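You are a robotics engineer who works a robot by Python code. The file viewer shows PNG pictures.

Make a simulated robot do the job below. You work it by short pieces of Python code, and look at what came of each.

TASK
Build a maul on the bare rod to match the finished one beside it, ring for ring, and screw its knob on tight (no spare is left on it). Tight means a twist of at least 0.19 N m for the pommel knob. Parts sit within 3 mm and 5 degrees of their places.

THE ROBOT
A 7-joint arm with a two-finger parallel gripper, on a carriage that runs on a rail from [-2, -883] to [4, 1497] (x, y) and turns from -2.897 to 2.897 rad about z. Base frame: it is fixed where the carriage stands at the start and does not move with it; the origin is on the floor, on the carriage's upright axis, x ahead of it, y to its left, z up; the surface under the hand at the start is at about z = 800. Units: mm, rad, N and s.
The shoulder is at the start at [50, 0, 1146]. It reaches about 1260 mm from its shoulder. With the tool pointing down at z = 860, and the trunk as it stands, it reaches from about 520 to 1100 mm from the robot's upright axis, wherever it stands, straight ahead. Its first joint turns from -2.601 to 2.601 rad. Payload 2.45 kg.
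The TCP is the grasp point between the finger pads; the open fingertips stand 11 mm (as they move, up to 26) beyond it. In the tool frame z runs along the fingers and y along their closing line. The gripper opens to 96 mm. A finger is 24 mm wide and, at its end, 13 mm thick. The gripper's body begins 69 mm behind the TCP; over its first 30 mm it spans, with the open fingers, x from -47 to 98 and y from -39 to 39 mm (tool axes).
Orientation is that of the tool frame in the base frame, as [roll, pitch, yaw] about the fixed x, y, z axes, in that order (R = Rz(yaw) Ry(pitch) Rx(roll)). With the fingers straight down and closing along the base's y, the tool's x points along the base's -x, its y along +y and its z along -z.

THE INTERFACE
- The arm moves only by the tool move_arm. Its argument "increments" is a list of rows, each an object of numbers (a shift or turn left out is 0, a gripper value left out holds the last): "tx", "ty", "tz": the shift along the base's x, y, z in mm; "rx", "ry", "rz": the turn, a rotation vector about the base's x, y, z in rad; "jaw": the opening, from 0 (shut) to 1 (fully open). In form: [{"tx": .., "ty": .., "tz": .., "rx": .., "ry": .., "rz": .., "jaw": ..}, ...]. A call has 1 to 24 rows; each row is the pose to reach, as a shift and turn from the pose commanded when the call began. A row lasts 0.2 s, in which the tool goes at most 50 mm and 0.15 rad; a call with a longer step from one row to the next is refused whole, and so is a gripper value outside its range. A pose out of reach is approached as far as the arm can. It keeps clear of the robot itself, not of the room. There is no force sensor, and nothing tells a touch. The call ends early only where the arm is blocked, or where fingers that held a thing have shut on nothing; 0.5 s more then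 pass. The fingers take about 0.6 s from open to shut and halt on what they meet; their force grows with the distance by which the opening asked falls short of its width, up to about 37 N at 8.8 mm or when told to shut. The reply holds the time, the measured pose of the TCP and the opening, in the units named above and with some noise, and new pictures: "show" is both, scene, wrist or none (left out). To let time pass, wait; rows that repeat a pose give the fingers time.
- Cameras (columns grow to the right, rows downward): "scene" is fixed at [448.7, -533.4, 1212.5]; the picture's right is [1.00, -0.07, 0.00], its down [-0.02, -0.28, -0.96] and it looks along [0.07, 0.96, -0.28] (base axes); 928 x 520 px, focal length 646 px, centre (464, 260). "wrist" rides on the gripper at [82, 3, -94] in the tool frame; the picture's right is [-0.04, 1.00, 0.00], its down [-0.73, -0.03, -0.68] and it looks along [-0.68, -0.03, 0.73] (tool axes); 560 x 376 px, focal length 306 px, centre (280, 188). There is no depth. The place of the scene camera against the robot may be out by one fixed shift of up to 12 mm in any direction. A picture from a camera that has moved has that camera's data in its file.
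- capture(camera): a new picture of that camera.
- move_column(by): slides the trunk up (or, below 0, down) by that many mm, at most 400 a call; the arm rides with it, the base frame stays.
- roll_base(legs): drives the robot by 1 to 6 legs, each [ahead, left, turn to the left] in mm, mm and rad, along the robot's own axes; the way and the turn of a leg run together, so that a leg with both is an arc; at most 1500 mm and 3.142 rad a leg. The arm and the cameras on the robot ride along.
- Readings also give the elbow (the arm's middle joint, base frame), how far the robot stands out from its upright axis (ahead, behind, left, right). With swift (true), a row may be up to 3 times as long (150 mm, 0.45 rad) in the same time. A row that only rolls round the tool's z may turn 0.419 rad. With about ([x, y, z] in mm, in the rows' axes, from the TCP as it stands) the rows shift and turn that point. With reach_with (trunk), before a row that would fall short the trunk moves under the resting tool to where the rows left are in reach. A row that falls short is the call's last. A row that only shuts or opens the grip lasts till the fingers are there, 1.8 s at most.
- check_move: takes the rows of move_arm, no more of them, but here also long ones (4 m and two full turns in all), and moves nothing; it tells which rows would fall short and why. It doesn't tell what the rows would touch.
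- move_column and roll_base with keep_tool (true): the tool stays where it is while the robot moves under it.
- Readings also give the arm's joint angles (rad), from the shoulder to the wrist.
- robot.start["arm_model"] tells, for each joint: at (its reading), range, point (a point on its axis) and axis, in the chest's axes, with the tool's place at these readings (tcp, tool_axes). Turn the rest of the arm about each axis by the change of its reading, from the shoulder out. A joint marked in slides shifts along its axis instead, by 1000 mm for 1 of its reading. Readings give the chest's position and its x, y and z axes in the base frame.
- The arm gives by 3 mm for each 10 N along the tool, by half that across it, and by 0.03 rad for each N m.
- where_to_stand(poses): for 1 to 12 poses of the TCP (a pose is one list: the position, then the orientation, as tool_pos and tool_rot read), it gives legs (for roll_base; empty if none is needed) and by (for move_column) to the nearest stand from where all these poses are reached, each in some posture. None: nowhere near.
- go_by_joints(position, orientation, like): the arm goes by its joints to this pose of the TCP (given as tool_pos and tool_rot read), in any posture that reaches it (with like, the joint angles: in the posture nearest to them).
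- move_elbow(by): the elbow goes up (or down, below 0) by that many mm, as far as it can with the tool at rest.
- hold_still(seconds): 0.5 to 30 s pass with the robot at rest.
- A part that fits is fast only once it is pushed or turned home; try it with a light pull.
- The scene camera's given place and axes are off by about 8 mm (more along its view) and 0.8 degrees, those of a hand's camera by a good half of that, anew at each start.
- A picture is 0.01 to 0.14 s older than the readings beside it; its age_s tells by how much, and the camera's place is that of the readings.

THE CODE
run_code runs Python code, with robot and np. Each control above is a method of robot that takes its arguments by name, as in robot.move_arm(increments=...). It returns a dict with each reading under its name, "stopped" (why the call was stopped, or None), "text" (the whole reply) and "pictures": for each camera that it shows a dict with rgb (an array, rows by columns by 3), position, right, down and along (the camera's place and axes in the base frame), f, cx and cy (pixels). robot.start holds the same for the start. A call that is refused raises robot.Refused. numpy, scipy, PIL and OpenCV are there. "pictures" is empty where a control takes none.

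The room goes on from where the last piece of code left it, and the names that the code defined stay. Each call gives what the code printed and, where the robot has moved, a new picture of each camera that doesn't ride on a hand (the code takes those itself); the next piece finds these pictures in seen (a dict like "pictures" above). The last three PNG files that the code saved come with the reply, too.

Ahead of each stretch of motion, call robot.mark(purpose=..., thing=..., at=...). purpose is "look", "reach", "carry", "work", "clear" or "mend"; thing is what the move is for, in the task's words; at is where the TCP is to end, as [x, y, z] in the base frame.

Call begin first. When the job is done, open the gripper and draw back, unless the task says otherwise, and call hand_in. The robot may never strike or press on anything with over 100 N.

Request:
begin()

```text
The code runs in /workdir/runs/start0.
t: 0.0
tool_pos: [691.5, -42.2, 1163.4]
tool_rot: [-3.141, 0.0, 3.141]
grip_width: 95.8
joint angles: [0.066, 1.922, 0.112, 0.112, 0.0, -1.922, -0.066]
elbow: [594.7, -38.0, 1344.5]
trunk travel left (down, up): [-651.0, 59.0]
robot x, y, heading: [-3.9, -3.2, 0.001]
stands out: [737.0, 267.0, 1707.0, 1093.0]
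chest position: [-0.0, 0.6, 1146.2]
chest axes: [[1.0, 0.0, 0.0], [0.0, 1.0, 0.0], [0.0, 0.0, 1.0]]
at 0 s; pictures: scene
```

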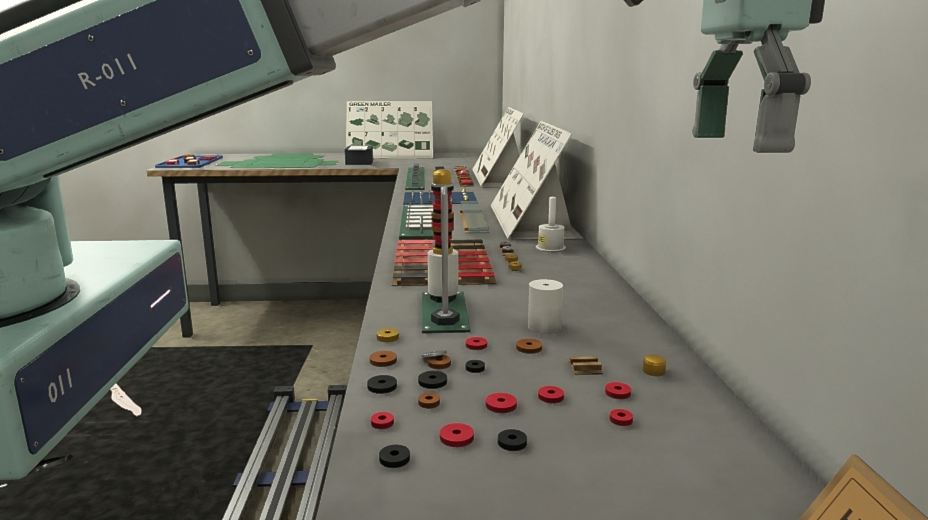

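```python
import json
from PIL import Image
s=robot.start
for k,v in s.items():
    if k not in('pictures','text'): print(k,v)
print(s['text'])
for k,p in s['pictures'].items():
    print(k,{a:b for a,b in p.items() if a!='rgb'})
sc=robot.capture(camera='scene')['pictures']['scene']
w=robot.capture(camera='wrist')['pictures']['wrist']
print({a:b for a,b in w.items() if a!='rgb'})
Image.fromarray(w['rgb']).resize((1120,752),Image.LANCZOS).save('w.png')
Image.fromarray(sc['rgb']).crop((350,300,690,480)).resize((1360,720),Image.LANCZOS).save('s1.png')
Image.fromarray(sc['rgb']).crop((380,150,600,350)).resize((1100,1000),Image.LANCZOS).save('s2.png')
```

```text
stopped None
t 0.0
tool_pos [691.5, -42.2, 1163.4]
tool_rot [-3.141, 0.0, 3.141]
grip_width 95.8
joint angles [0.066, 1.922, 0.112, 0.112, 0.0, -1.922, -0.066]
elbow [594.7, -38.0, 1344.5]
trunk travel left (down, up) [-651.0, 59.0]
robot x, y, heading [-3.9, -3.2, 0.001]
stands out [737.0, 267.0, 1707.0, 1093.0]
chest position [-0.0, 0.6, 1146.2]
chest axes [[1.0, 0.0, 0.0], [0.0, 1.0, 0.0], [0.0, 0.0, 1.0]]
arm_model {'at': [0.0665, 1.92126, 0.1117, 0.1117, 0.0, -1.92126, -0.0665], 'range': [[-2.56563, 2.56563], [0.66323, 2.40855], [0.0, 0.29671], [0.0, 0.29671], [-2.86234, 2.86234], [-2.00713, 2.00713], [-3.00197, 3.00197]], 'point': [[50.0, 0.0, -130.0], [50.0, 0.0, 0.0], [473.3, -28.2, 155.1], [596.6, -36.4, 200.2], [596.6, -36.4, 200.2], [690.4, -42.6, 234.6], [690.4, -42.7, 169.6]], 'axis': [[0.0, 0.0, -1.0], [-0.0665, -0.9978, 0.0], [0.9371, -0.0624, 0.3433], [0.9371, -0.0624, 0.3433], [0.9371, -0.0624, 0.3433], [-0.0665, -0.9978, 0.0], [0.0, 0.0, -1.0]], 'slides': [False, False, True, True, False, False, False], 'tcp': [690.3, -42.7, 18.0], 'tool_axes': [[-1.0, 0.0, 0.0], [0.0, 1.0, 0.0], [0.0, 0.0, -1.0]]}
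t: 0.0
tool_pos: [691.5, -42.2, 1163.4]
tool_rot: [-3.141, 0.0, 3.141]
grip_width: 95.8
joint angles: [0.066, 1.922, 0.112, 0.112, 0.0, -1.922, -0.066]
elbow: [594.7, -38.0, 1344.5]
trunk travel left (down, up): [-651.0, 59.0]
robot x, y, heading: [-3.9, -3.2, 0.001]
stands out: [737.0, 267.0, 1707.0, 1093.0]
chest position: [-0.0, 0.6, 1146.2]
chest axes: [[1.0, 0.0, 0.0], [0.0, 1.0, 0.0], [0.0, 0.0, 1.0]]
scene {'position': array([ 448.7, -533.4, 1212.5]), 'right': array([ 0.9973, -0.0739,  0.    ]), 'down': array([-0.021 , -0.2834, -0.9588]), 'along': array([ 0.0708,  0.9561, -0.2842]), 'f': 645.9, 'cx': 464.0, 'cy': 260.0, 'age_s': 0.021}
wrist {'position': array([ 608.7,  -38.5, 1258.7]), 'right': array([4.020e-02, 9.992e-01, 2.000e-04]), 'down': array([ 0.7335, -0.0296,  0.6791]), 'along': array([ 0.6785, -0.0271, -0.7341]), 'f': 305.5, 'cx': 280.0, 'cy': 188.0, 'age_s': 0.045}
{'position': array([ 608.7,  -38.5, 1258.7]), 'right': array([4.020e-02, 9.992e-01, 2.000e-04]), 'down': array([ 0.7335, -0.0296,  0.6791]), 'along': array([ 0.6785, -0.0271, -0.7341]), 'f': 305.5, 'cx': 280.0, 'cy': 188.0, 'age_s': 0.045}
at 0 s; pictures: w.png, s1.png, s2.png
```

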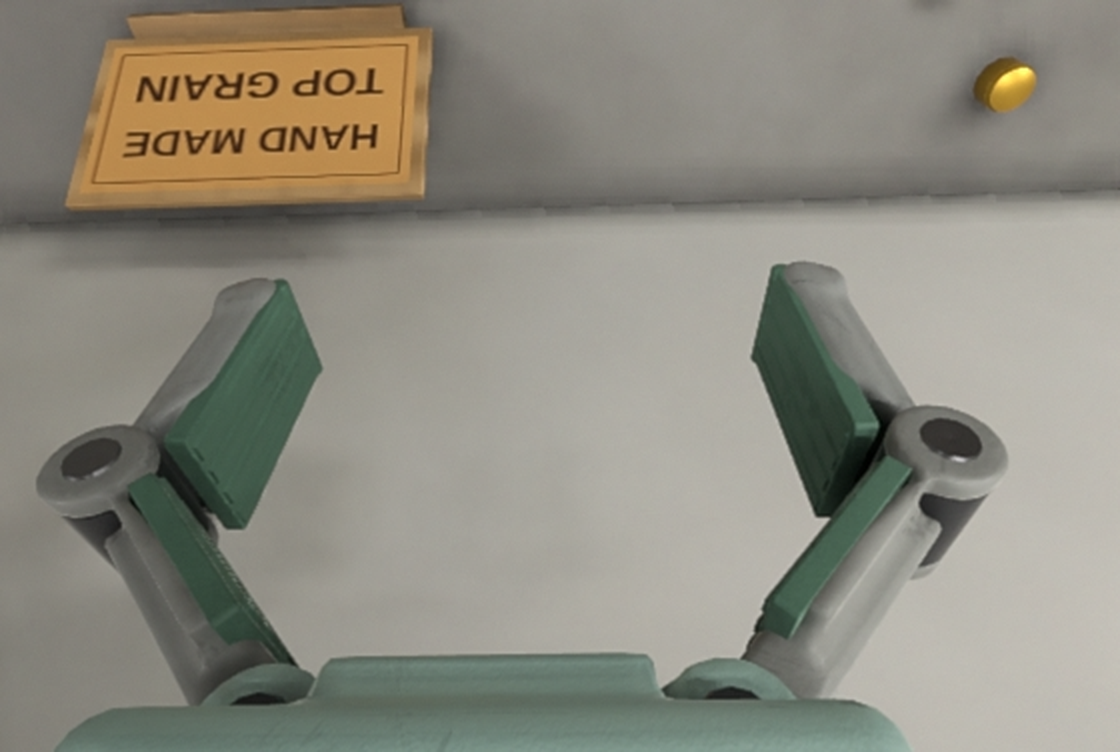

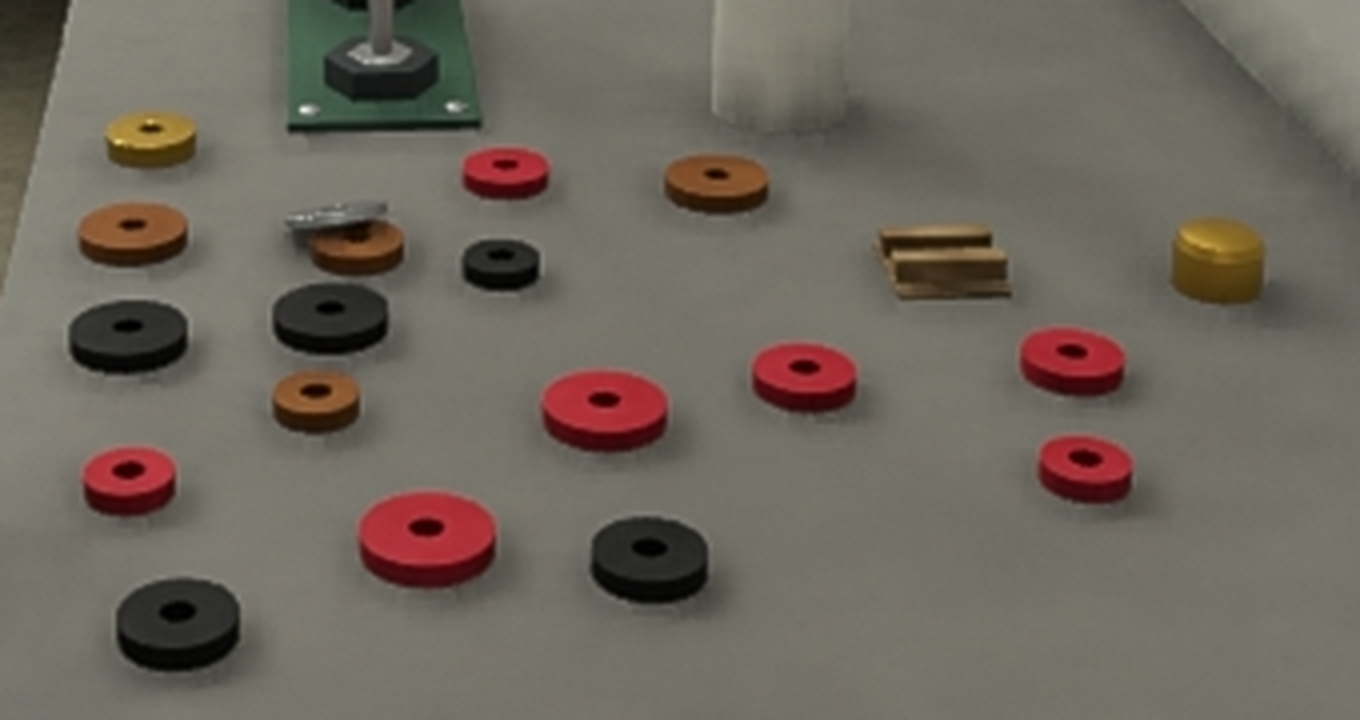

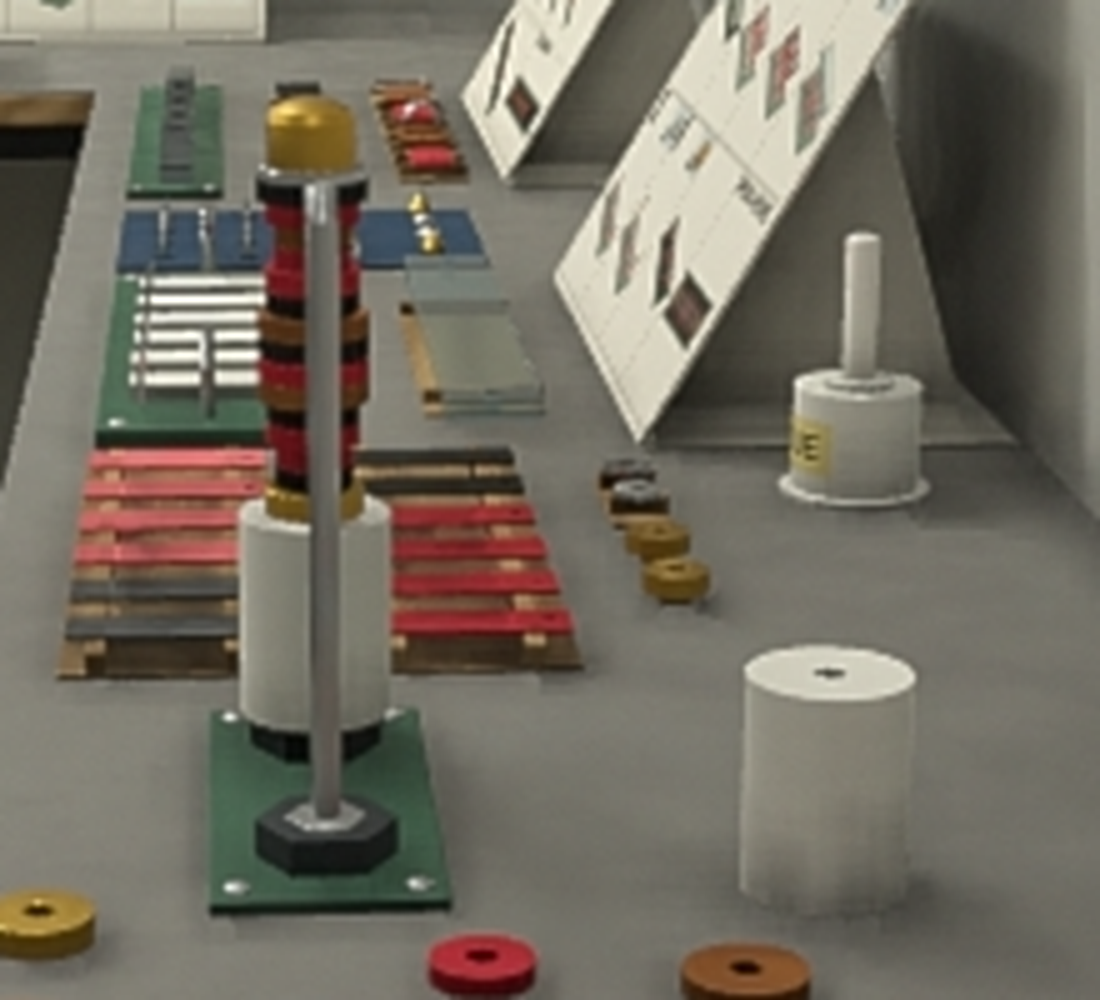

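```python
import cv2
from scipy.spatial.transform import Rotation as Rot
def avg(cam,n=8):
    ps=[robot.capture(camera=cam)['pictures'][cam] for i in range(n)]
    p=dict(ps[0]); p['rgbf']=np.mean([q['rgb'].astype(float) for q in ps],0); p['rgb']=p['rgbf'].round().astype(np.uint8)
    for k in('position','right','down','along'): p[k]=np.mean([q[k] for q in ps],0)
    return p
def ray(p,u,v):
    d=p['along']+p['right']*(u-p['cx'])/p['f']+p['down']*(v-p['cy'])/p['f']; return d
def hit(p,u,v,z):
    d=ray(p,u,v); return p['position']+d*(z-p['position'][2])/d[2]
def proj(p,X):
    d=np.asarray(X,float)-p['position']; z=d@p['along']
    return np.stack([p['cx']+p['f']*(d@p['right'])/z,p['cy']+p['f']*(d@p['down'])/z],-1)
def crop(p,box,s,name,rot=False,gamma=1.0):
    a=p['rgb'] if gamma==1 else (255*(p['rgb']/255.)**gamma).astype(np.uint8)
    im=Image.fromarray(a).crop(box); im=im.resize((im.width*s,im.height*s),Image.BICUBIC)
    if rot: im=im.rotate(180)
    im.save(name)
S0=avg('scene',16)
r=robot.capture(camera='scene'); print(r['text'])
crop(S0,(410,160,480,260),12,'a.png',gamma=0.75)
crop(S0,(405,335,495,395),14,'b.png',gamma=0.8)
holes={'brass':(151,128),'tanA':(133,225),'blkA':(128,326),'redA':(128,470),'blkB':(177,611),'tanB':(357,236),'blkC':(330,308),'tanC':(316,391),'redB':(426,527),'redC':(505,164),'blkD':(501,255),'redD':(604,400),'blkE':(649,547),'tanD':(716,174),'redE':(804,367),'redF':(1072,351),'redG':(1085,458)}
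wid={'brass':90,'tanA':108,'blkA':118,'redA':93,'blkB':123,'tanB':94,'blkC':116,'tanC':88,'redB':136,'redC':87,'blkD':78,'redD':126,'blkE':117,'tanD':104,'redE':105,'redF':104,'redG':94}
for k,(u,v) in holes.items():
    X=hit(S0,350+u/4,300+v/4,808); dz=(X-S0['position'])@S0['along']
    print(k,X.round(1),round(wid[k]/4*dz/S0['f'],1))
for k,(u,v,z) in {'rodbase':(445.3,313,815),'head':(545.5,326,800),'knob':(654.5,370,800),'modelbase':(443.4,298,800)}.items(): print(k,hit(S0,u,v,z))
```

```text
taken
brass [397.7 431.9 808. ] 36.0
tanA [394.7 340.9 808. ] 39.6
blkA [396.7 260.8 808. ] 39.8
redA [401.1 166.6 808. ] 28.1
blkB [418.1  90.4 808. ] 33.8
tanB [476.3 325.5 808. ] 34.1
blkC [464.9 269.1 808. ] 39.7
tanC [458.9 211.3 808. ] 28.2
redB [488.9 128.  808. ] 39.5
redC [535.8 385.9 808. ] 33.7
blkD [527.  305.9 808. ] 27.9
redD [550.1 198.6 808. ] 40.1
blkE [552.  112.7 808. ] 33.5
tanD [615.6 370.5 808. ] 39.9
redE [618.  215.6 808. ] 34.3
redF [708.6 219.9 808. ] 34.4
redG [691.8 152.1 808. ] 28.7
rodbase [492.73922693 490.79879105 815.        ]
head [658.62785804 457.2489626  800.        ]
knob [781.81001999 283.36161091 800.        ]
modelbase [494.42643293 607.16324494 800.        ]
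at 0 s; pictures: a.png, b.png
```

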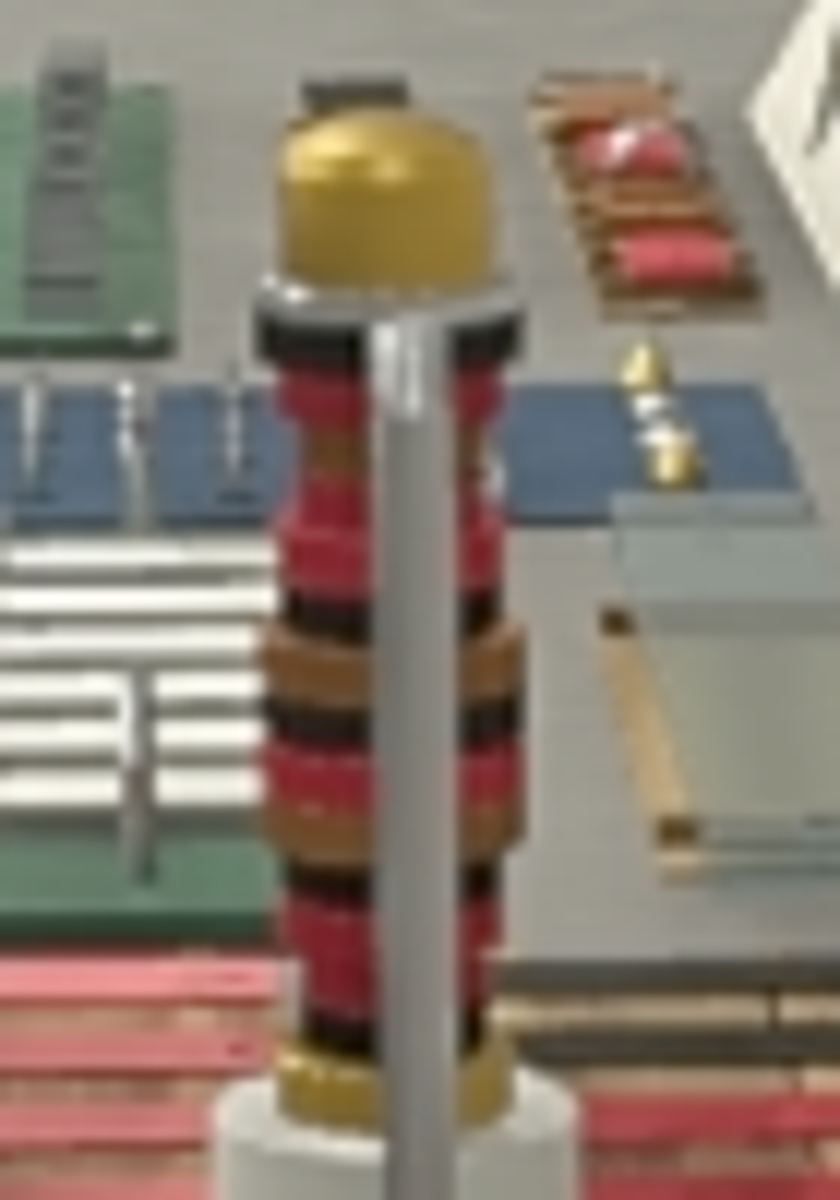

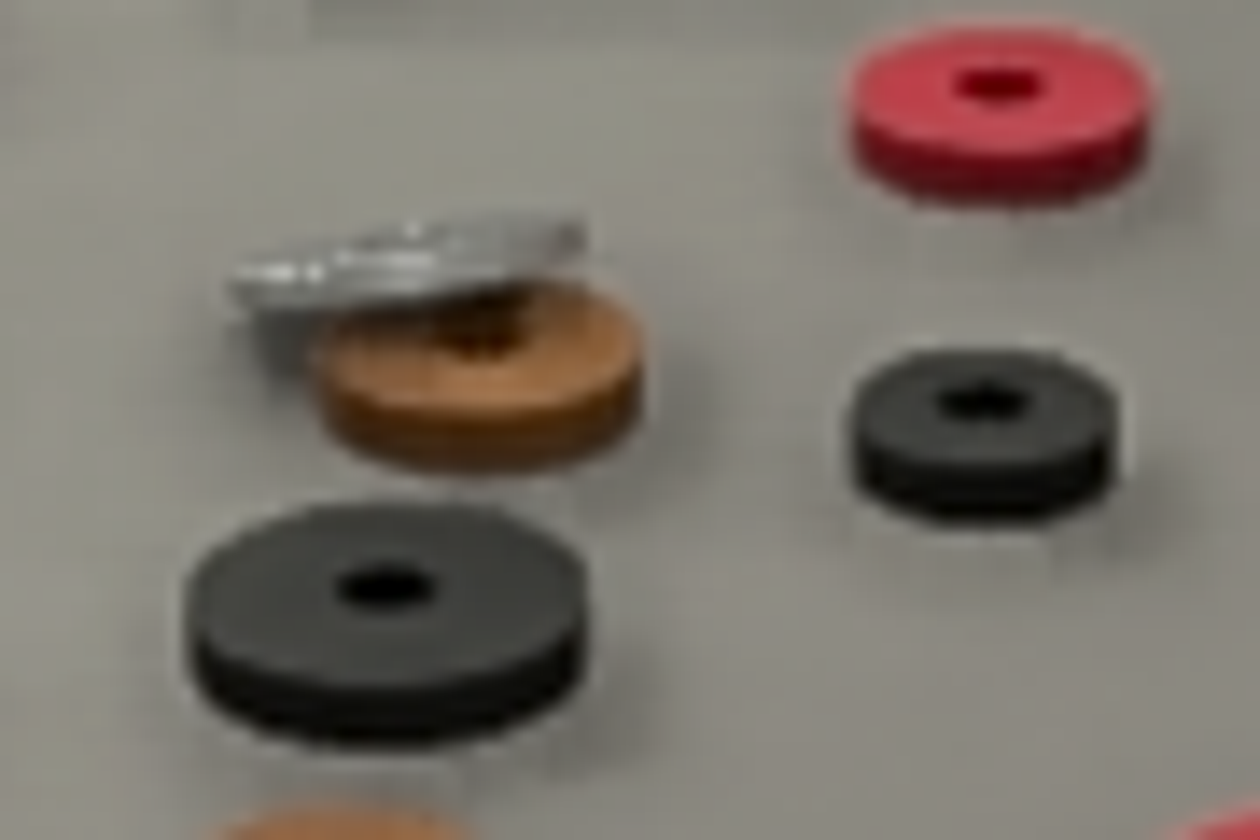

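```python
r=robot.capture(camera='wrist'); print({k:v for k,v in r.items() if k!='pictures'})
a=robot.capture(camera='wrist')['pictures']['wrist']; b=robot.capture(camera='wrist')['pictures']['wrist']
print(np.std(a['rgb'].astype(float)-b['rgb']), a['position'],b['position'])
a=robot.capture(camera='scene')['pictures']['scene']; b=robot.capture(camera='scene')['pictures']['scene']
print(np.std(a['rgb'].astype(float)-b['rgb']))
o=[-np.pi,0,-np.pi/2]
P=[[418,90,826],[418,90,930],[401,167,826],[398,432,826],[493,491,1130],[659,457,860],[782,283,830],[692,152,826]]
print(robot.where_to_stand(poses=[p+o for p in P]))
for y in (485,491,497):
    d=ray(S0,443.8,187); print(S0['position']+d*(y-S0['position'][1])/d[1])
d=ray(S0,545.8,284.5); X=S0['position']+d*(457-S0['position'][1])/d[1]; print(X, 34.5*((X-S0['position'])@S0['along'])/S0['f'])
print(robot.check_move(increments=[dict(tx=-60,ty=200,tz=-60,rz=1.57)]))
```

```text
{'stopped': None, 'text': 'taken', 'taken': ''}
2.102942713840965 [ 608.7  -38.5 1258.7] [ 608.7  -38.5 1258.7]
1.0822547052617875
{'stopped': None, 'text': 'legs: [[-0.6, -227.6, 0.0]]\nby: 0.0', 'legs': [[-0.6, -227.6, 0.0]], 'by': 0.0, 'pictures': {}}
[ 491.86882365  485.         1031.70053708]
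[ 492.12315686  491.         1030.63533993]
[ 492.37749007  497.         1029.57014278]
[656.41772172 457.         873.29664897] 56.5134168193199
{'stopped': None, 'text': 'every row is in reach', 'every row is in reach': '', 'pictures': {}}
at 0 s; pictures: scene
```

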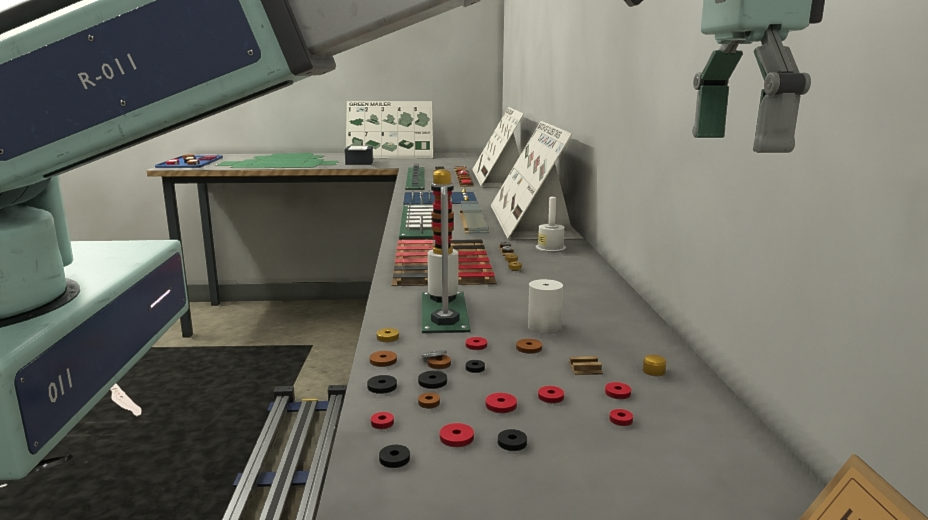

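```python
R0=np.diag([-1.,1,-1])
def Ryaw(deg): return Rot.from_euler('z',deg,degrees=True).as_matrix()@R0
def Rof(r): return Rot.from_euler('xyz',r['tool_rot']).as_matrix()
LOG=[]; PICS=[]
def show(r): print({k:r.get(k) for k in('stopped','t','tool_pos','tool_rot','grip_width','joint angles','chest position')})
def plan(wps,R=None,jaw=None,vmax=45.,acc=22.,rad=30.,rotspan=(0,1),jawspan=(0,1),minrows=1):
    """rows along a polyline with rounded corners, eased at both ends"""
    pts=[CMD['p'].copy()]+[np.array(w,float) for w in wps]
    dense=[pts[0]]
    rads=rad if hasattr(rad,'__len__') else [rad]*len(pts)
    for i in range(1,len(pts)-1):
        a,b,c=pts[i-1],pts[i],pts[i+1]; la=np.linalg.norm(b-a); lc=np.linalg.norm(c-b)
        ra=min(rads[i-1],la*(0.5 if i>1 else 0.8)); rc=min(rads[i-1],lc*(0.5 if i<len(pts)-2 else 0.8))
        p0=b+(a-b)/max(la,1e-9)*ra; p2=b+(c-b)/max(lc,1e-9)*rc
        for t in np.linspace(0,1,12): dense.append((1-t)**2*p0+2*t*(1-t)*b+t*t*p2)
    dense.append(pts[-1]); dense=np.array(dense)
    s=np.r_[0,np.cumsum(np.linalg.norm(np.diff(dense,axis=0),axis=1))]; L=s[-1]
    rv=np.zeros(3) if R is None else Rot.from_matrix(R@CMD['R'].T).as_rotvec()
    n=minrows
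    while True:
        v=np.minimum(vmax,acc*np.minimum(np.arange(1,n+1),np.arange(n,0,-1)-0.4))
        fr=np.cumsum(v)/v.sum()
        rf=np.clip((np.arange(1,n+1)/n-rotspan[0])/(rotspan[1]-rotspan[0]),0,1)
        if v.sum()>=L and np.diff(np.r_[0,rf]).max()*np.linalg.norm(rv)<=0.145: break
        n+=1
    rows=[]
    for i in range(n):
        p=np.array([np.interp(fr[i]*L,s,dense[:,k]) for k in range(3)])-pts[0]; q=rv*rf[i]
        row=dict(tx=p[0],ty=p[1],tz=p[2],rx=q[0],ry=q[1],rz=q[2])
        if jaw is not None and (i+1)/n>jawspan[0]: row['jaw']=jaw/96.
        rows.append({k:float(x) for k,x in row.items()})
    return rows
def run(rows,**kw):
    global LAST
    assert len(rows)<=24,len(rows)
    r=robot.move_arm(increments=rows,**kw); l=rows[-1]
    CMD['p']=CMD['p']+np.array([l.get(k,0) for k in('tx','ty','tz')])
    CMD['R']=Rot.from_rotvec([l.get(k,0) for k in('rx','ry','rz')]).as_matrix()@CMD['R']
    LAST=r; LOG.append((CMD['p'].copy(),CMD['R'].copy(),{k:v for k,v in r.items() if k!='pictures'}))
    print('n',len(rows),'cmd',CMD['p'].round(1),'err',(np.array(r['tool_pos'])-CMD['p']).round(1),'roterr',Rot.from_matrix(Rof(r)@CMD['R'].T).as_rotvec().round(4),'w',r['grip_width'],'t',r['t'],'J',r['joint angles'],'chest',r['chest position'])
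    if r['stopped']: print('STOPPED',r['text']); raise RuntimeError(r['stopped'])
    return r
def go(wps,**kw): return run(plan(wps,**kw))
def snap(name,n=6,scene=False):
    p=avg('wrist',n); p['name']=name; p['cp']=CMD['p'].copy(); p['cR']=CMD['R'].copy()
    p['tp']=np.array(LAST['tool_pos']); p['tR']=Rof(LAST); p['w']=LAST['grip_width']; p['J']=LAST['joint angles']
    if scene: p['scene']=avg('scene',n)
    PICS.append(p); return p
def full(p,name='w.png',s=2): crop(p,(0,0,p['rgb'].shape[1],p['rgb'].shape[0]),s,name)
robot.mark(purpose='reach',thing='maul head',at=[657,457,870])
r=robot.roll_base(legs=[[0,-235,0]],keep_tool=True); print(r['text'])
CMD=dict(p=np.array(r['tool_pos']),R=Rof(r)); LAST=r
go([[640,70,1090]],R=Ryaw(90))
p=snap('in1',scene=True); full(p,s=3)
```

```text
t: 5.1
tool_pos: [691.0, -44.4, 1164.4]
tool_rot: [-3.141, 0.0, 3.141]
grip_width: 95.8
joint angles: [-0.291, 1.908, 0.124, 0.124, 0.0, -1.908, 0.291]
elbow: [600.2, -70.5, 1346.3]
trunk travel left (down, up): [-651.0, 59.0]
robot x, y, heading: [-2.6, -238.0, 0.0]
stands out: [738.0, 267.0, 1943.0, 857.0]
chest position: [-0.9, -235.5, 1145.7]
chest axes: [[1.0, 0.0, 0.0], [0.0, 1.0, 0.0002], [0.0, -0.0002, 1.0]]
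n 11 cmd [ 640.   70. 1090.] err [-1.3  0.9 -0.5] roterr [-0.002  -0.0036  0.0028] w 95.8 t 7.9 J [-0.482, 1.806, 0.112, 0.112, -0.003, -1.805, -1.093] chest [-0.9, -235.2, 1145.7]
at 8 s; pictures: scene, w.png
```

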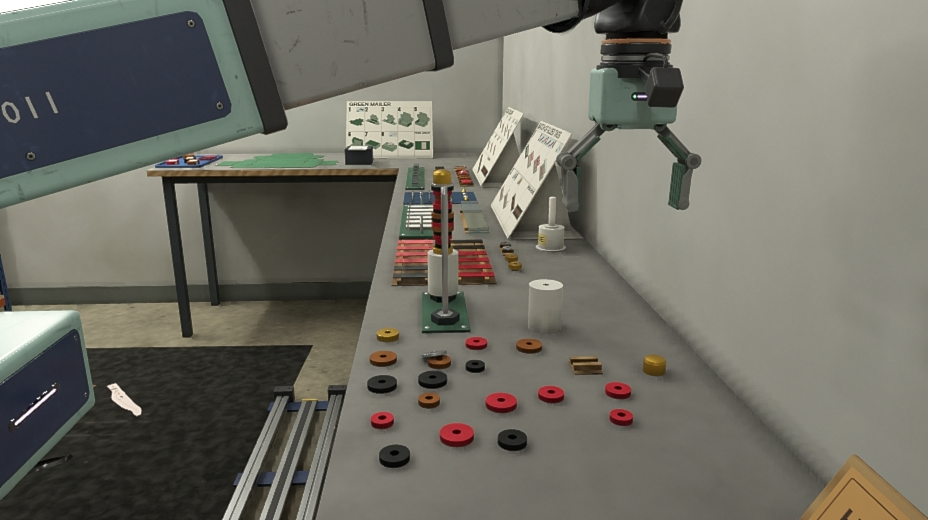

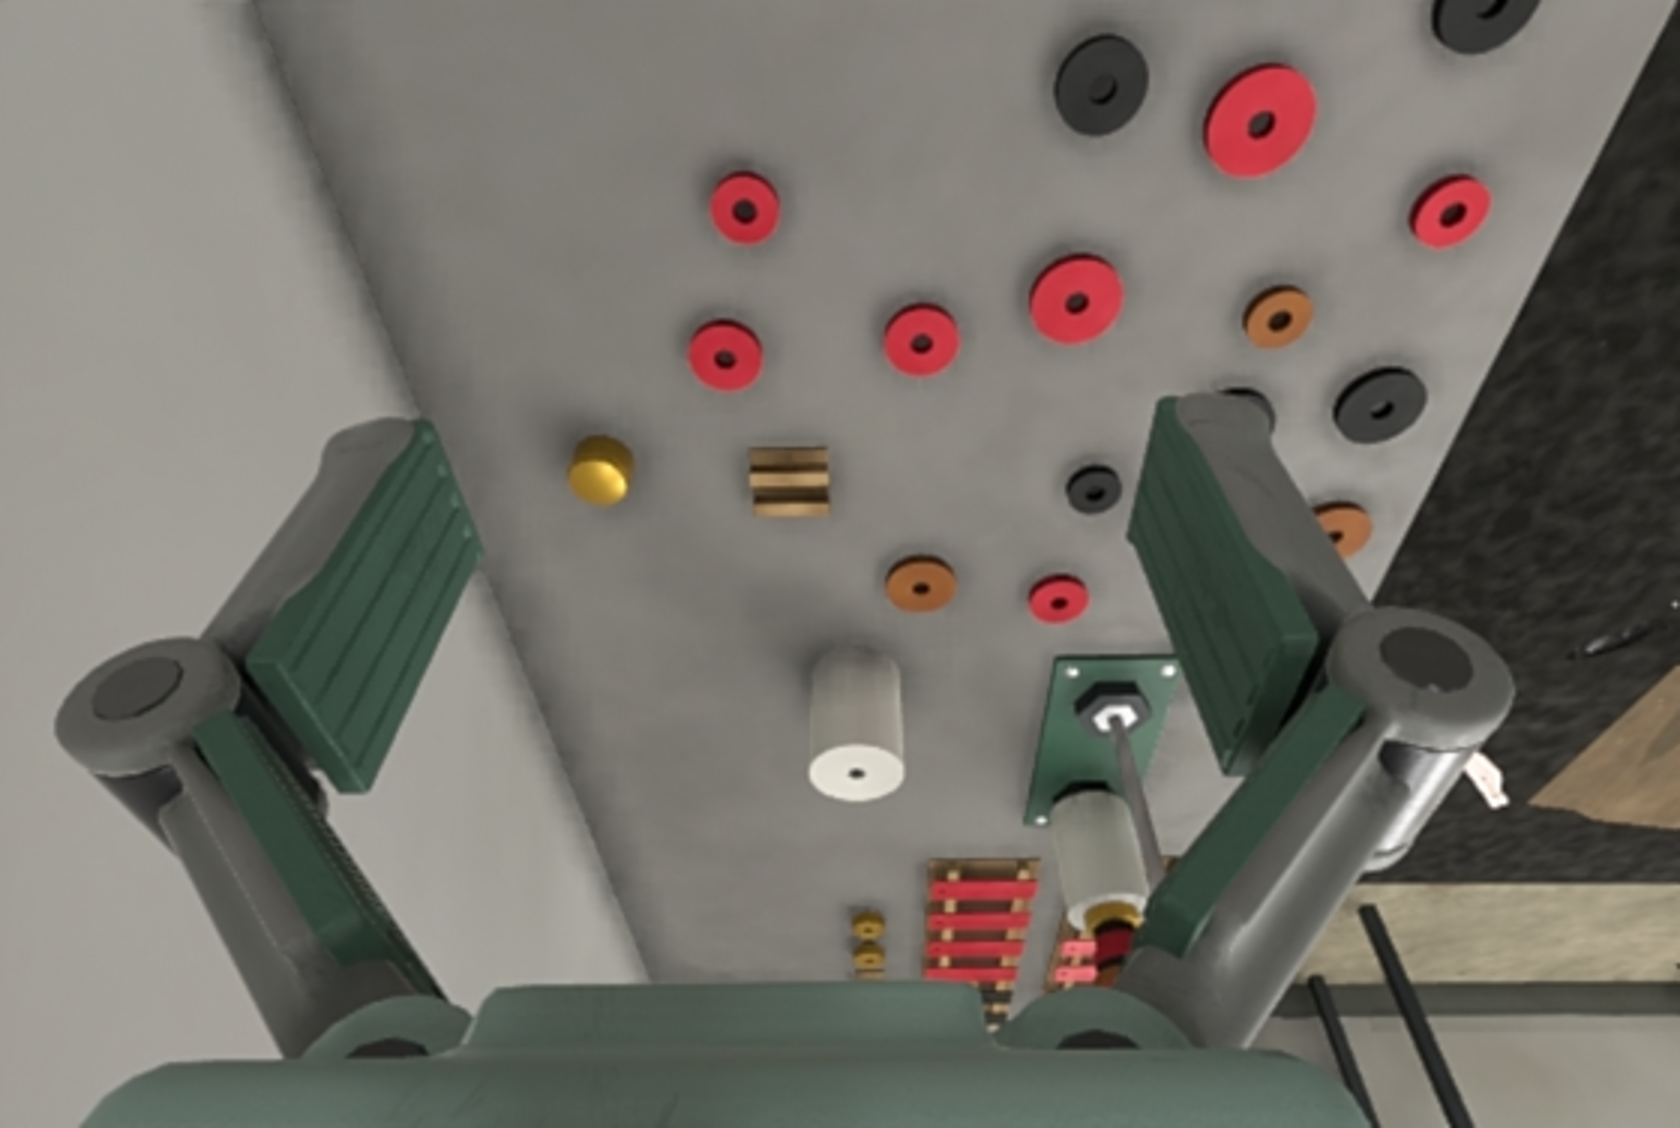

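```python
p=PICS[0]
Rt=p['tR']; CAMT=Rt.T@(p['position']-p['tp']); CAMR=Rt.T@np.c_[p['right'],p['down'],p['along']]
print(CAMT,CAMR)
Rt=Rof(robot.start); w=robot.start['pictures']['wrist']; print(Rt.T@(w['position']-robot.start['tool_pos']),Rt.T@np.c_[w['right'],w['down'],w['along']])
def camat(tp,R):
    A=R@CAMR; return dict(position=np.array(tp)+R@CAMT,right=A[:,0],down=A[:,1],along=A[:,2],f=305.5,cx=280.,cy=188.)
im=cv2.resize(p['rgb'],None,fx=2,fy=2,interpolation=cv2.INTER_CUBIC)
for i,(tp,yw) in enumerate([([648,270,1050],115),([650,340,1030],135),([655,420,980],140),([657,457,930],140),([657,457,875],140)]):
    c=camat(tp,Ryaw(yw)); col=[(255,0,0),(0,255,0),(0,0,255),(255,255,0),(255,0,255)][i]
    for a,b,t in (([492,491,815],[492,491,1030],1),([494,600,890],[494,600,1020],4)):
        q=(proj(c,[a,b])*2).astype(int); cv2.line(im,tuple(q[0].tolist()),tuple(q[1].tolist()),col,t)
Image.fromarray(im).save('a.png')
```

```text
[ 80.37649991   3.68781096 -93.65328778] [[-4.04005379e-02 -7.34170627e-01 -6.77790264e-01]
 [ 9.99195709e-01 -2.98942002e-02 -2.70518102e-02]
 [-4.70554149e-04 -6.78366676e-01  7.34747819e-01]]
[ 82.80217828   3.59444711 -95.302147  ] [[-3.96078135e-02 -7.33517414e-01 -6.78515942e-01]
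 [ 9.99223355e-01 -2.95677493e-02 -2.62628081e-02]
 [-7.92193413e-04 -6.79082596e-01  7.34115694e-01]]
at 8 s; pictures: a.png
```

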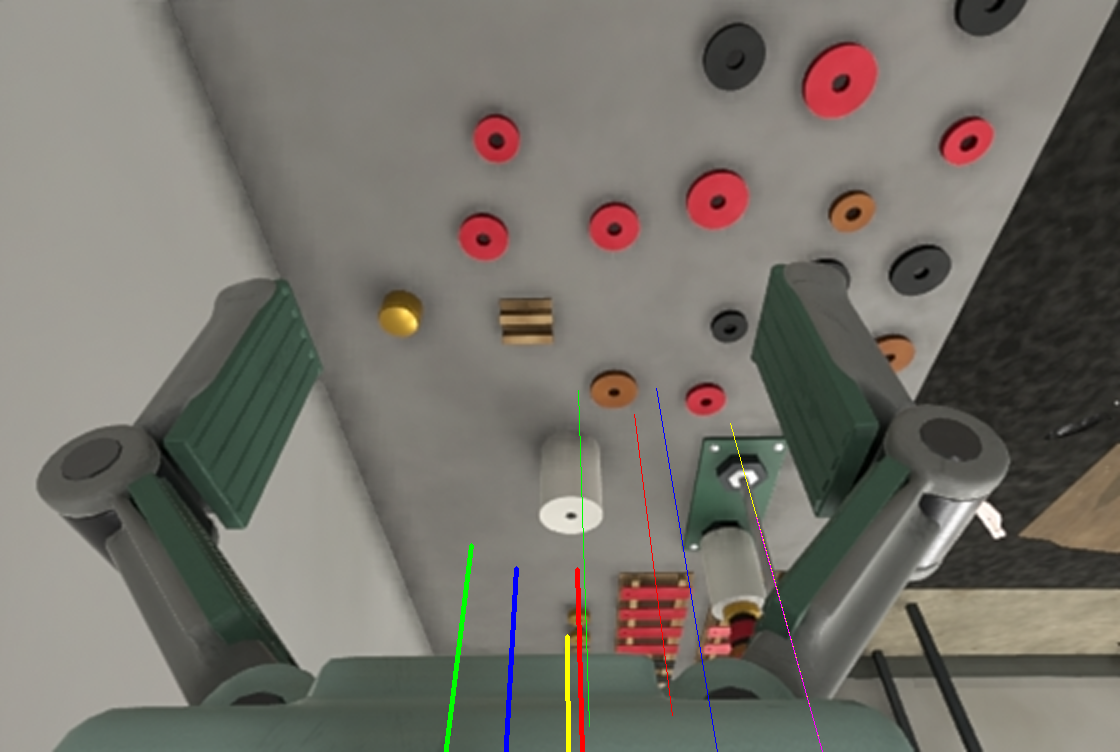

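```python
go([[650,330,1020],[656,440,950]],R=Ryaw(150),rad=80)
p=snap('in2',scene=True); full(p,s=3)
print(p['position'],p['cp']+p['cR']@np.array([82,3,-94]),p['tp']+p['tR']@np.array([82,3,-94]))
```

```text
n 11 cmd [656. 440. 950.] err [1.2 0.3 0. ] roterr [-0.0021  0.0035  0.0006] w 95.8 t 10.7 J [-0.838, 1.592, 0.225, 0.225, 0.0, -1.597, -1.778] chest [-0.9, -235.2, 1145.7]
[ 727.1  396.5 1043.8] [ 725.51408311  396.40192379 1044.        ] [ 727.07160946  396.94230641 1043.84598339]
at 11 s; pictures: scene, w.png
```

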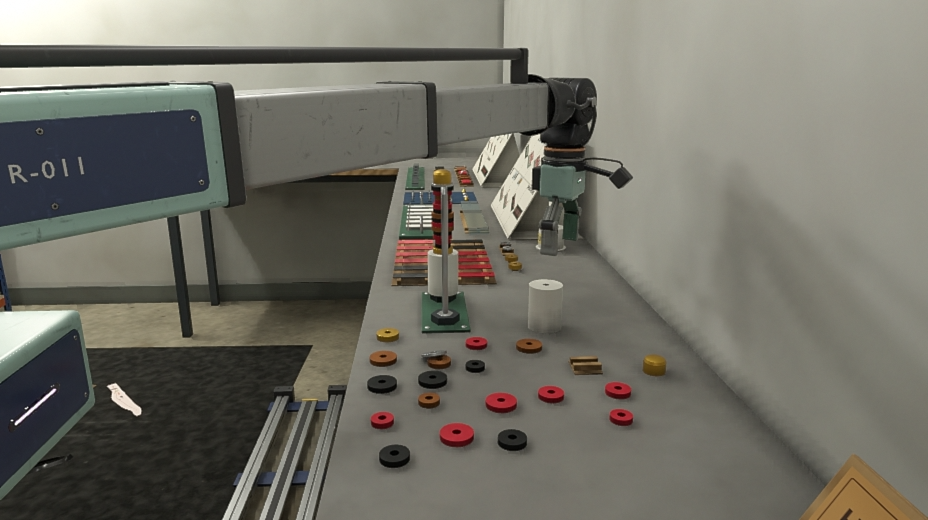

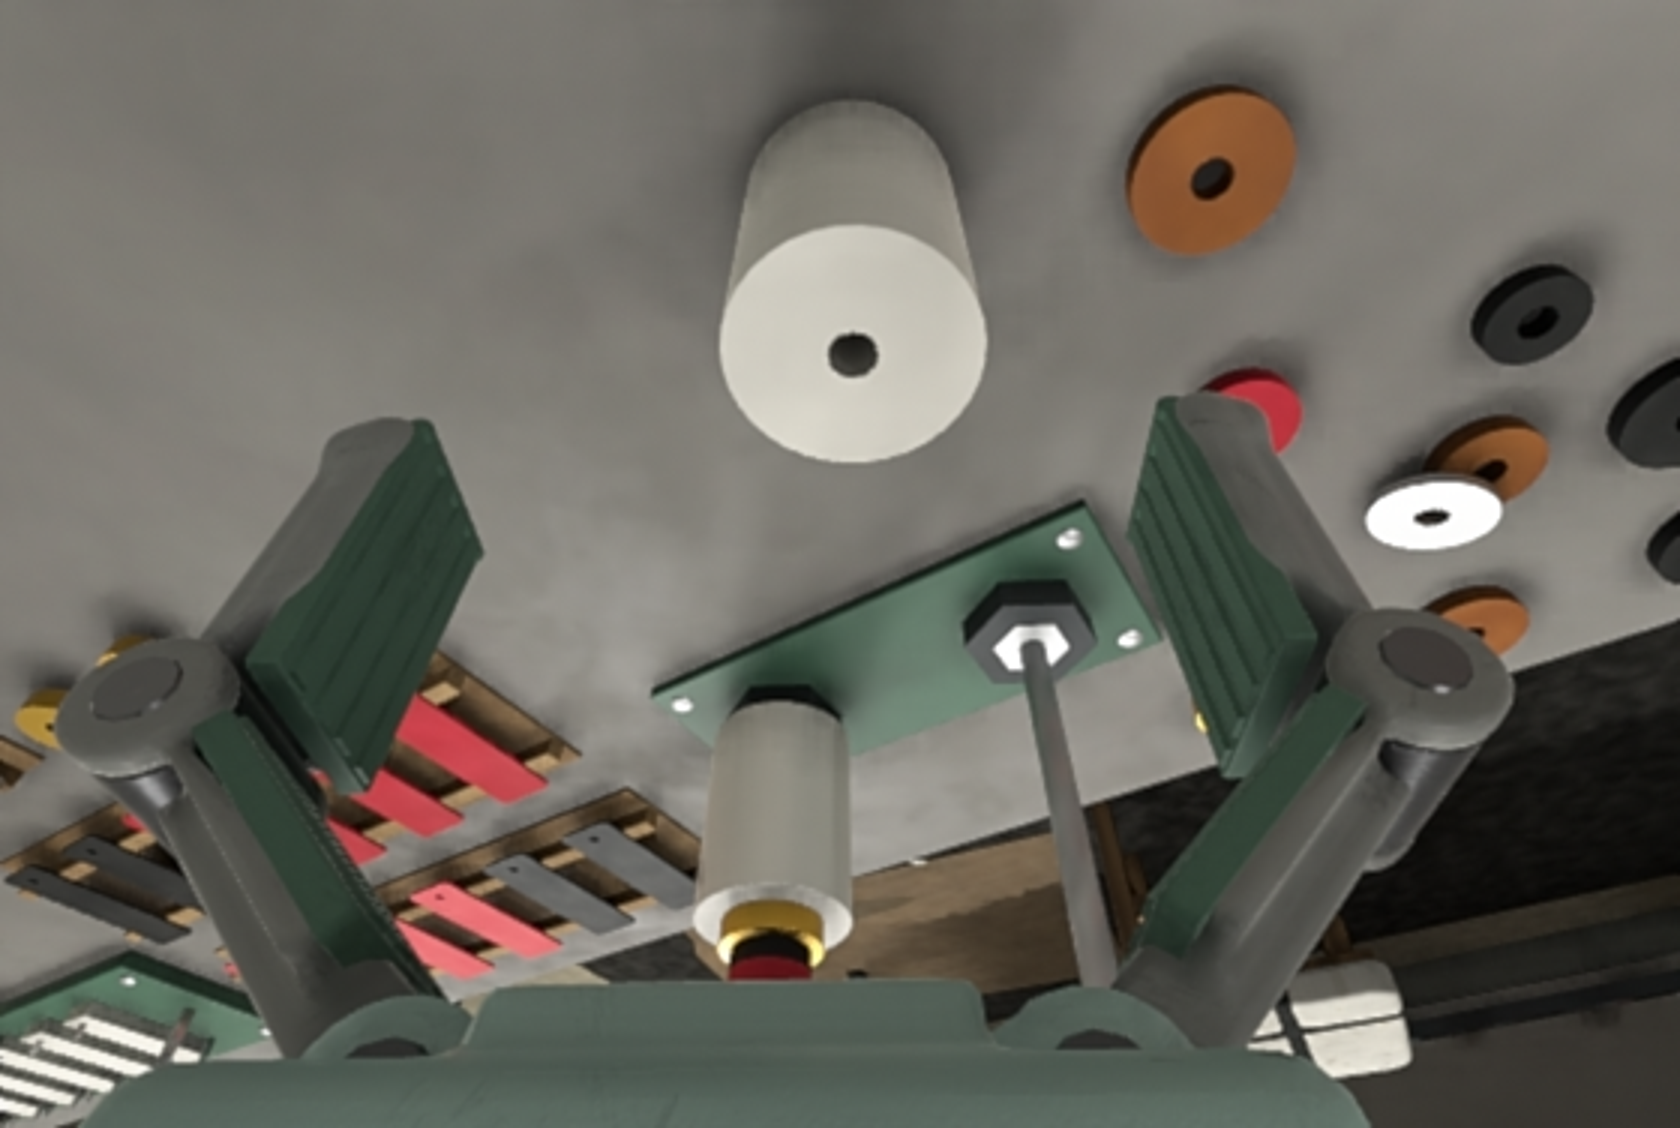

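```python
from scipy.optimize import least_squares
from scipy.ndimage import map_coordinates, spline_filter
def Aof(p):
    A=np.c_[p['right'],p['down'],p['along']]; U,_,V=np.linalg.svd(A); return U@V
CAMT=np.array([82.,3.3,-94.3]); CAMR=Rot.from_matrix([p['tR'].T@Aof(p) for p in PICS]).mean().as_matrix()
def mk(pos,A,like): return dict(position=pos,right=A[:,0],down=A[:,1],along=A[:,2],f=like['f'],cx=like['cx'],cy=like['cy'])
def rv(x): return Rot.from_rotvec(x).as_matrix()
W=dict(f=305.5,cx=280.,cy=188.)
obsS={k:(350+u/4,300+v/4) for k,(u,v) in holes.items()}
obsS.update(head=(380+830/5,150+673/5),s1=(380+420/5,150+883/5),s2=(380+236/5,150+887/5))
o1={'blkE':(1103,90),'redB':(1261,124),'redG':(744,211),'redF':(724.5,359),'redE':(921,343),'redD':(1077,302),'redA':(1453,214),'tanC':(1280,320),'blkA':(1382,409),'blkD':(1094,492),'tanD':(921,588),'redC':(1059,603),'head':(857,773),'s1':(1073,672),'s2':(1168,670),'s3':(1041,820)}
o2={'head':(853,354),'tanD':(1212,178),'blkD':(1537,322),'s1':(1069,538),'s2':(1129,638),'s3':(682,705)}
obs=[{k:(u/3,v/3) for k,(u,v) in o.items()} for o in(o1,o2)]
names=list(o1)
fing=[((12,-48,11),(430,421)),((-12,-48,11),(483,550)),((12,48,11),(1160,399)),((-12,48,11),(1128,537))]
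def unpack(x):
    mt=CAMT+x[:3]; mR=rv(x[3:6])@CAMR
    S=mk(S0['position']+x[6:9],rv(x[9:12])@Aof(S0),S0)
    cams=[]
    for i,p in enumerate(PICS[:2]):
        d=x[12+6*i:18+6*i]; Rt=rv(d[3:])@p['tR']; tp=(p['tp']+p['position']-p['tR']@CAMT)/2+d[:3]
        cams.append(mk(tp+Rt@mt,Rt@mR,W))
    L=dict(zip(names,x[25:].reshape(-1,3)))
    return mt,mR,S,cams,L
def res(x,usef):
    mt,mR,S,cams,L=unpack(x); r=[x[:3]/3,x[3:6]/0.006,x[6:9]/10,x[9:12]/0.012]
    for i in range(2): r+=[x[12+6*i:15+6*i]/0.6,x[15+6*i:18+6*i]/0.001]
    for k,X in L.items():
        if k in obsS: r.append((proj(S,X)-obsS[k])/0.3)
        for c,o in zip(cams,obs):
            if k in o: r.append((proj(c,X)-o[k])/0.3)
        if k in holes: r.append([(X[2]-x[24])/0.1])
    if usef:
        c=mk(mt,mR,W)
        for X,uv in fing: r.append((proj(c,X)-np.array(uv)/3)/1.5)
    return np.concatenate(r)
x0=np.r_[np.zeros(24),808,np.concatenate([hit(PICS[0],*obs[0][k],872 if k=='head' else 808) for k in names])]
for usef in(0,1):
    s=least_squares(res,x0,args=(usef,),x_scale='jac'); sd=np.sqrt(np.diag(np.linalg.inv(s.jac.T@s.jac)))
    print(s.cost,len(s.fun)-len(x0),s.x[:12].round(4),sd[:12].round(4),s.x[24],sd[24]); mt,mR,SC,cams,L=unpack(s.x)
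    print({k:v.round(1).tolist() for k,v in L.items()})
    c=mk(mt,mR,W)
    for X,uv in fing+[((12,-48,0),(272,667)),((12,-48,0),(367,790)),((12,48,0),(1285,638)),((12,48,0),(1226,773))]:
        d=ray(c,uv[0]/3,uv[1]/3); print((mt+d*(X[1]-mt[1])/d[1]).round(1))
```

```text
9.037827594247325 37 [-1.71370e+00  3.39550e+00 -3.08000e-02 -2.00000e-04 -2.80000e-03
 -2.50000e-03 -8.44840e+00 -1.93801e+01 -1.67200e-01  2.10000e-03
 -8.00000e-04  1.04000e-02] [2.1693e+00 2.0799e+00 2.8782e+00 2.6000e-03 2.7000e-03 4.2000e-03
 3.9626e+00 4.4784e+00 3.4052e+00 2.0000e-03 1.8000e-03 4.4000e-03] 807.0555424544756 3.442811264233844
{'blkE': [537.5, 98.9, 807.1], 'redB': [474.2, 113.3, 807.1], 'redG': [677.9, 140.2, 807.1], 'redF': [694.2, 208.7, 807.1], 'redE': [603.3, 203.4, 807.1], 'redD': [535.0, 185.5, 807.1], 'redA': [385.5, 151.4, 807.1], 'tanC': [443.0, 197.2, 807.1], 'blkA': [380.0, 246.4, 807.1], 'blkD': [510.6, 293.5, 807.1], 'tanD': [599.5, 359.9, 807.1], 'redC': [518.8, 374.8, 807.1], 'head': [638.9, 443.9, 874.1], 's1': [503.1, 438.1, 805.6], 's2': [442.8, 438.4, 805.6], 's3': [502.8, 609.5, 805.7]}
[ 16.2 -48.    3.6]
[ -6.  -48.    3.7]
[ 9.6 48.  13.4]
[-15.5  48.   13.3]
[ 18.  -48.  -38.9]
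[ -3.6 -48.  -38. ]
[ 11.9  48.  -33.1]
[-11.4  48.  -32.9]
11.093400511298396 45 [-3.40410e+00  5.69180e+00  3.05510e+00  5.00000e-04 -1.80000e-03
 -2.60000e-03 -9.74480e+00 -1.52532e+01 -3.60850e+00  1.60000e-03
 -1.30000e-03  1.02000e-02] [5.7470e-01 4.8730e-01 6.7930e-01 2.4000e-03 2.6000e-03 2.6000e-03
 2.7347e+00 2.3812e+00 2.0928e+00 2.0000e-03 1.8000e-03 2.9000e-03] 805.3502706966202 1.3417663055685878
{'blkE': [536.0, 99.6, 805.4], 'redB': [473.0, 113.9, 805.4], 'redG': [675.8, 140.7, 805.4], 'redF': [692.1, 208.9, 805.4], 'redE': [601.5, 203.6, 805.3], 'redD': [533.5, 185.7, 805.4], 'redA': [384.8, 151.7, 805.3], 'tanC': [442.0, 197.3, 805.4], 'blkA': [379.5, 246.2, 805.3], 'blkD': [509.3, 293.1, 805.4], 'tanD': [597.7, 359.1, 805.4], 'redC': [517.5, 373.9, 805.3], 'head': [636.9, 442.5, 872.2], 's1': [501.9, 436.8, 803.8], 's2': [442.0, 437.1, 803.7], 's3': [501.5, 607.3, 803.8]}
[ 12.  -48.   10.7]
[-11.1 -48.   10.8]
[11.9 48.  10.7]
[-11.9  48.   10.7]
[ 13.7 -48.  -33.5]
[ -8.7 -48.  -32.5]
[ 14.   48.  -33.2]
[ -8.   48.  -33.1]
at 11 s; pictures: none, as the robot has not moved
```

```python
print('wall',[hit(cams[0],u/3,v/3,798).round(0) for u,v in((255,10),(400,380),(560,760),(640,960))])
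print('rod base',hit(cams[1],1032/3,648/3,815),hit(cams[0],1115/3,717/3,815),hit(SC,380+326/5,150+815/5,815))
def Rtool(yaw,tilt=0): return Rot.from_euler('z',yaw,degrees=True).as_matrix()@Rot.from_euler('y',-tilt,degrees=True).as_matrix()@R0
R=Rtool(140,45); print(R.round(2),R@mt)
def chk(poses):
    rows=[]
    for P,R in poses:
        d=np.array(P)-CMD['p']; q=Rot.from_matrix(R@CMD['R'].T).as_rotvec()
        rows.append(dict(zip(('tx','ty','tz','rx','ry','rz'),map(float,np.r_[d,q]))))
    print(robot.check_move(increments=rows)['text'])
chk([([637,442,838],R),([637,442,1090],R),([472,475,1090],Rtool(150,45)),([472,475,855],Rtool(150,45))])
```

```text
wall [array([848.,  64., 798.]), array([851., 219., 798.]), array([849., 529., 798.]), array([851., 850., 798.])]
rod base [469.18019812 467.19656846 815.        ] [471.77324709 469.02429174 815.        ] [472.77935926 471.69716909 815.        ]
[[ 0.54 -0.64 -0.54]
 [-0.45 -0.77  0.45]
 [-0.71  0.   -0.71]] [ 86.21872503 -84.08412037   8.94422625]
every row is in reach
at 11 s; pictures: scene
```

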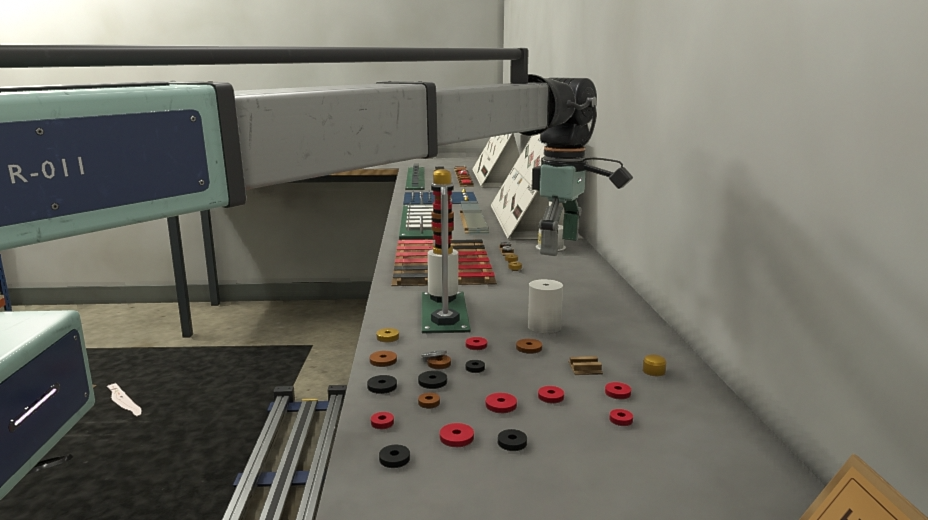

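```python
robot.mark(purpose='reach',thing='maul head',at=[637,442.5,838])
go([[640,441.5,868]],R=Rtool(140,45))
p=snap('in3',scene=True); full(p,s=3); crop(p['scene'],(480,130,760,380),4,'a.png')
```

```text
n 6 cmd [640.  441.5 868. ] err [-0.2  0.7 -1.1] roterr [ 0.0035 -0.0008  0.0029] w 95.8 t 12.4 J [-0.686, 1.433, 0.232, 0.232, 0.77, -1.604, -1.805] chest [-0.9, -235.1, 1145.7]
at 12 s; pictures: scene, w.png, a.png
```

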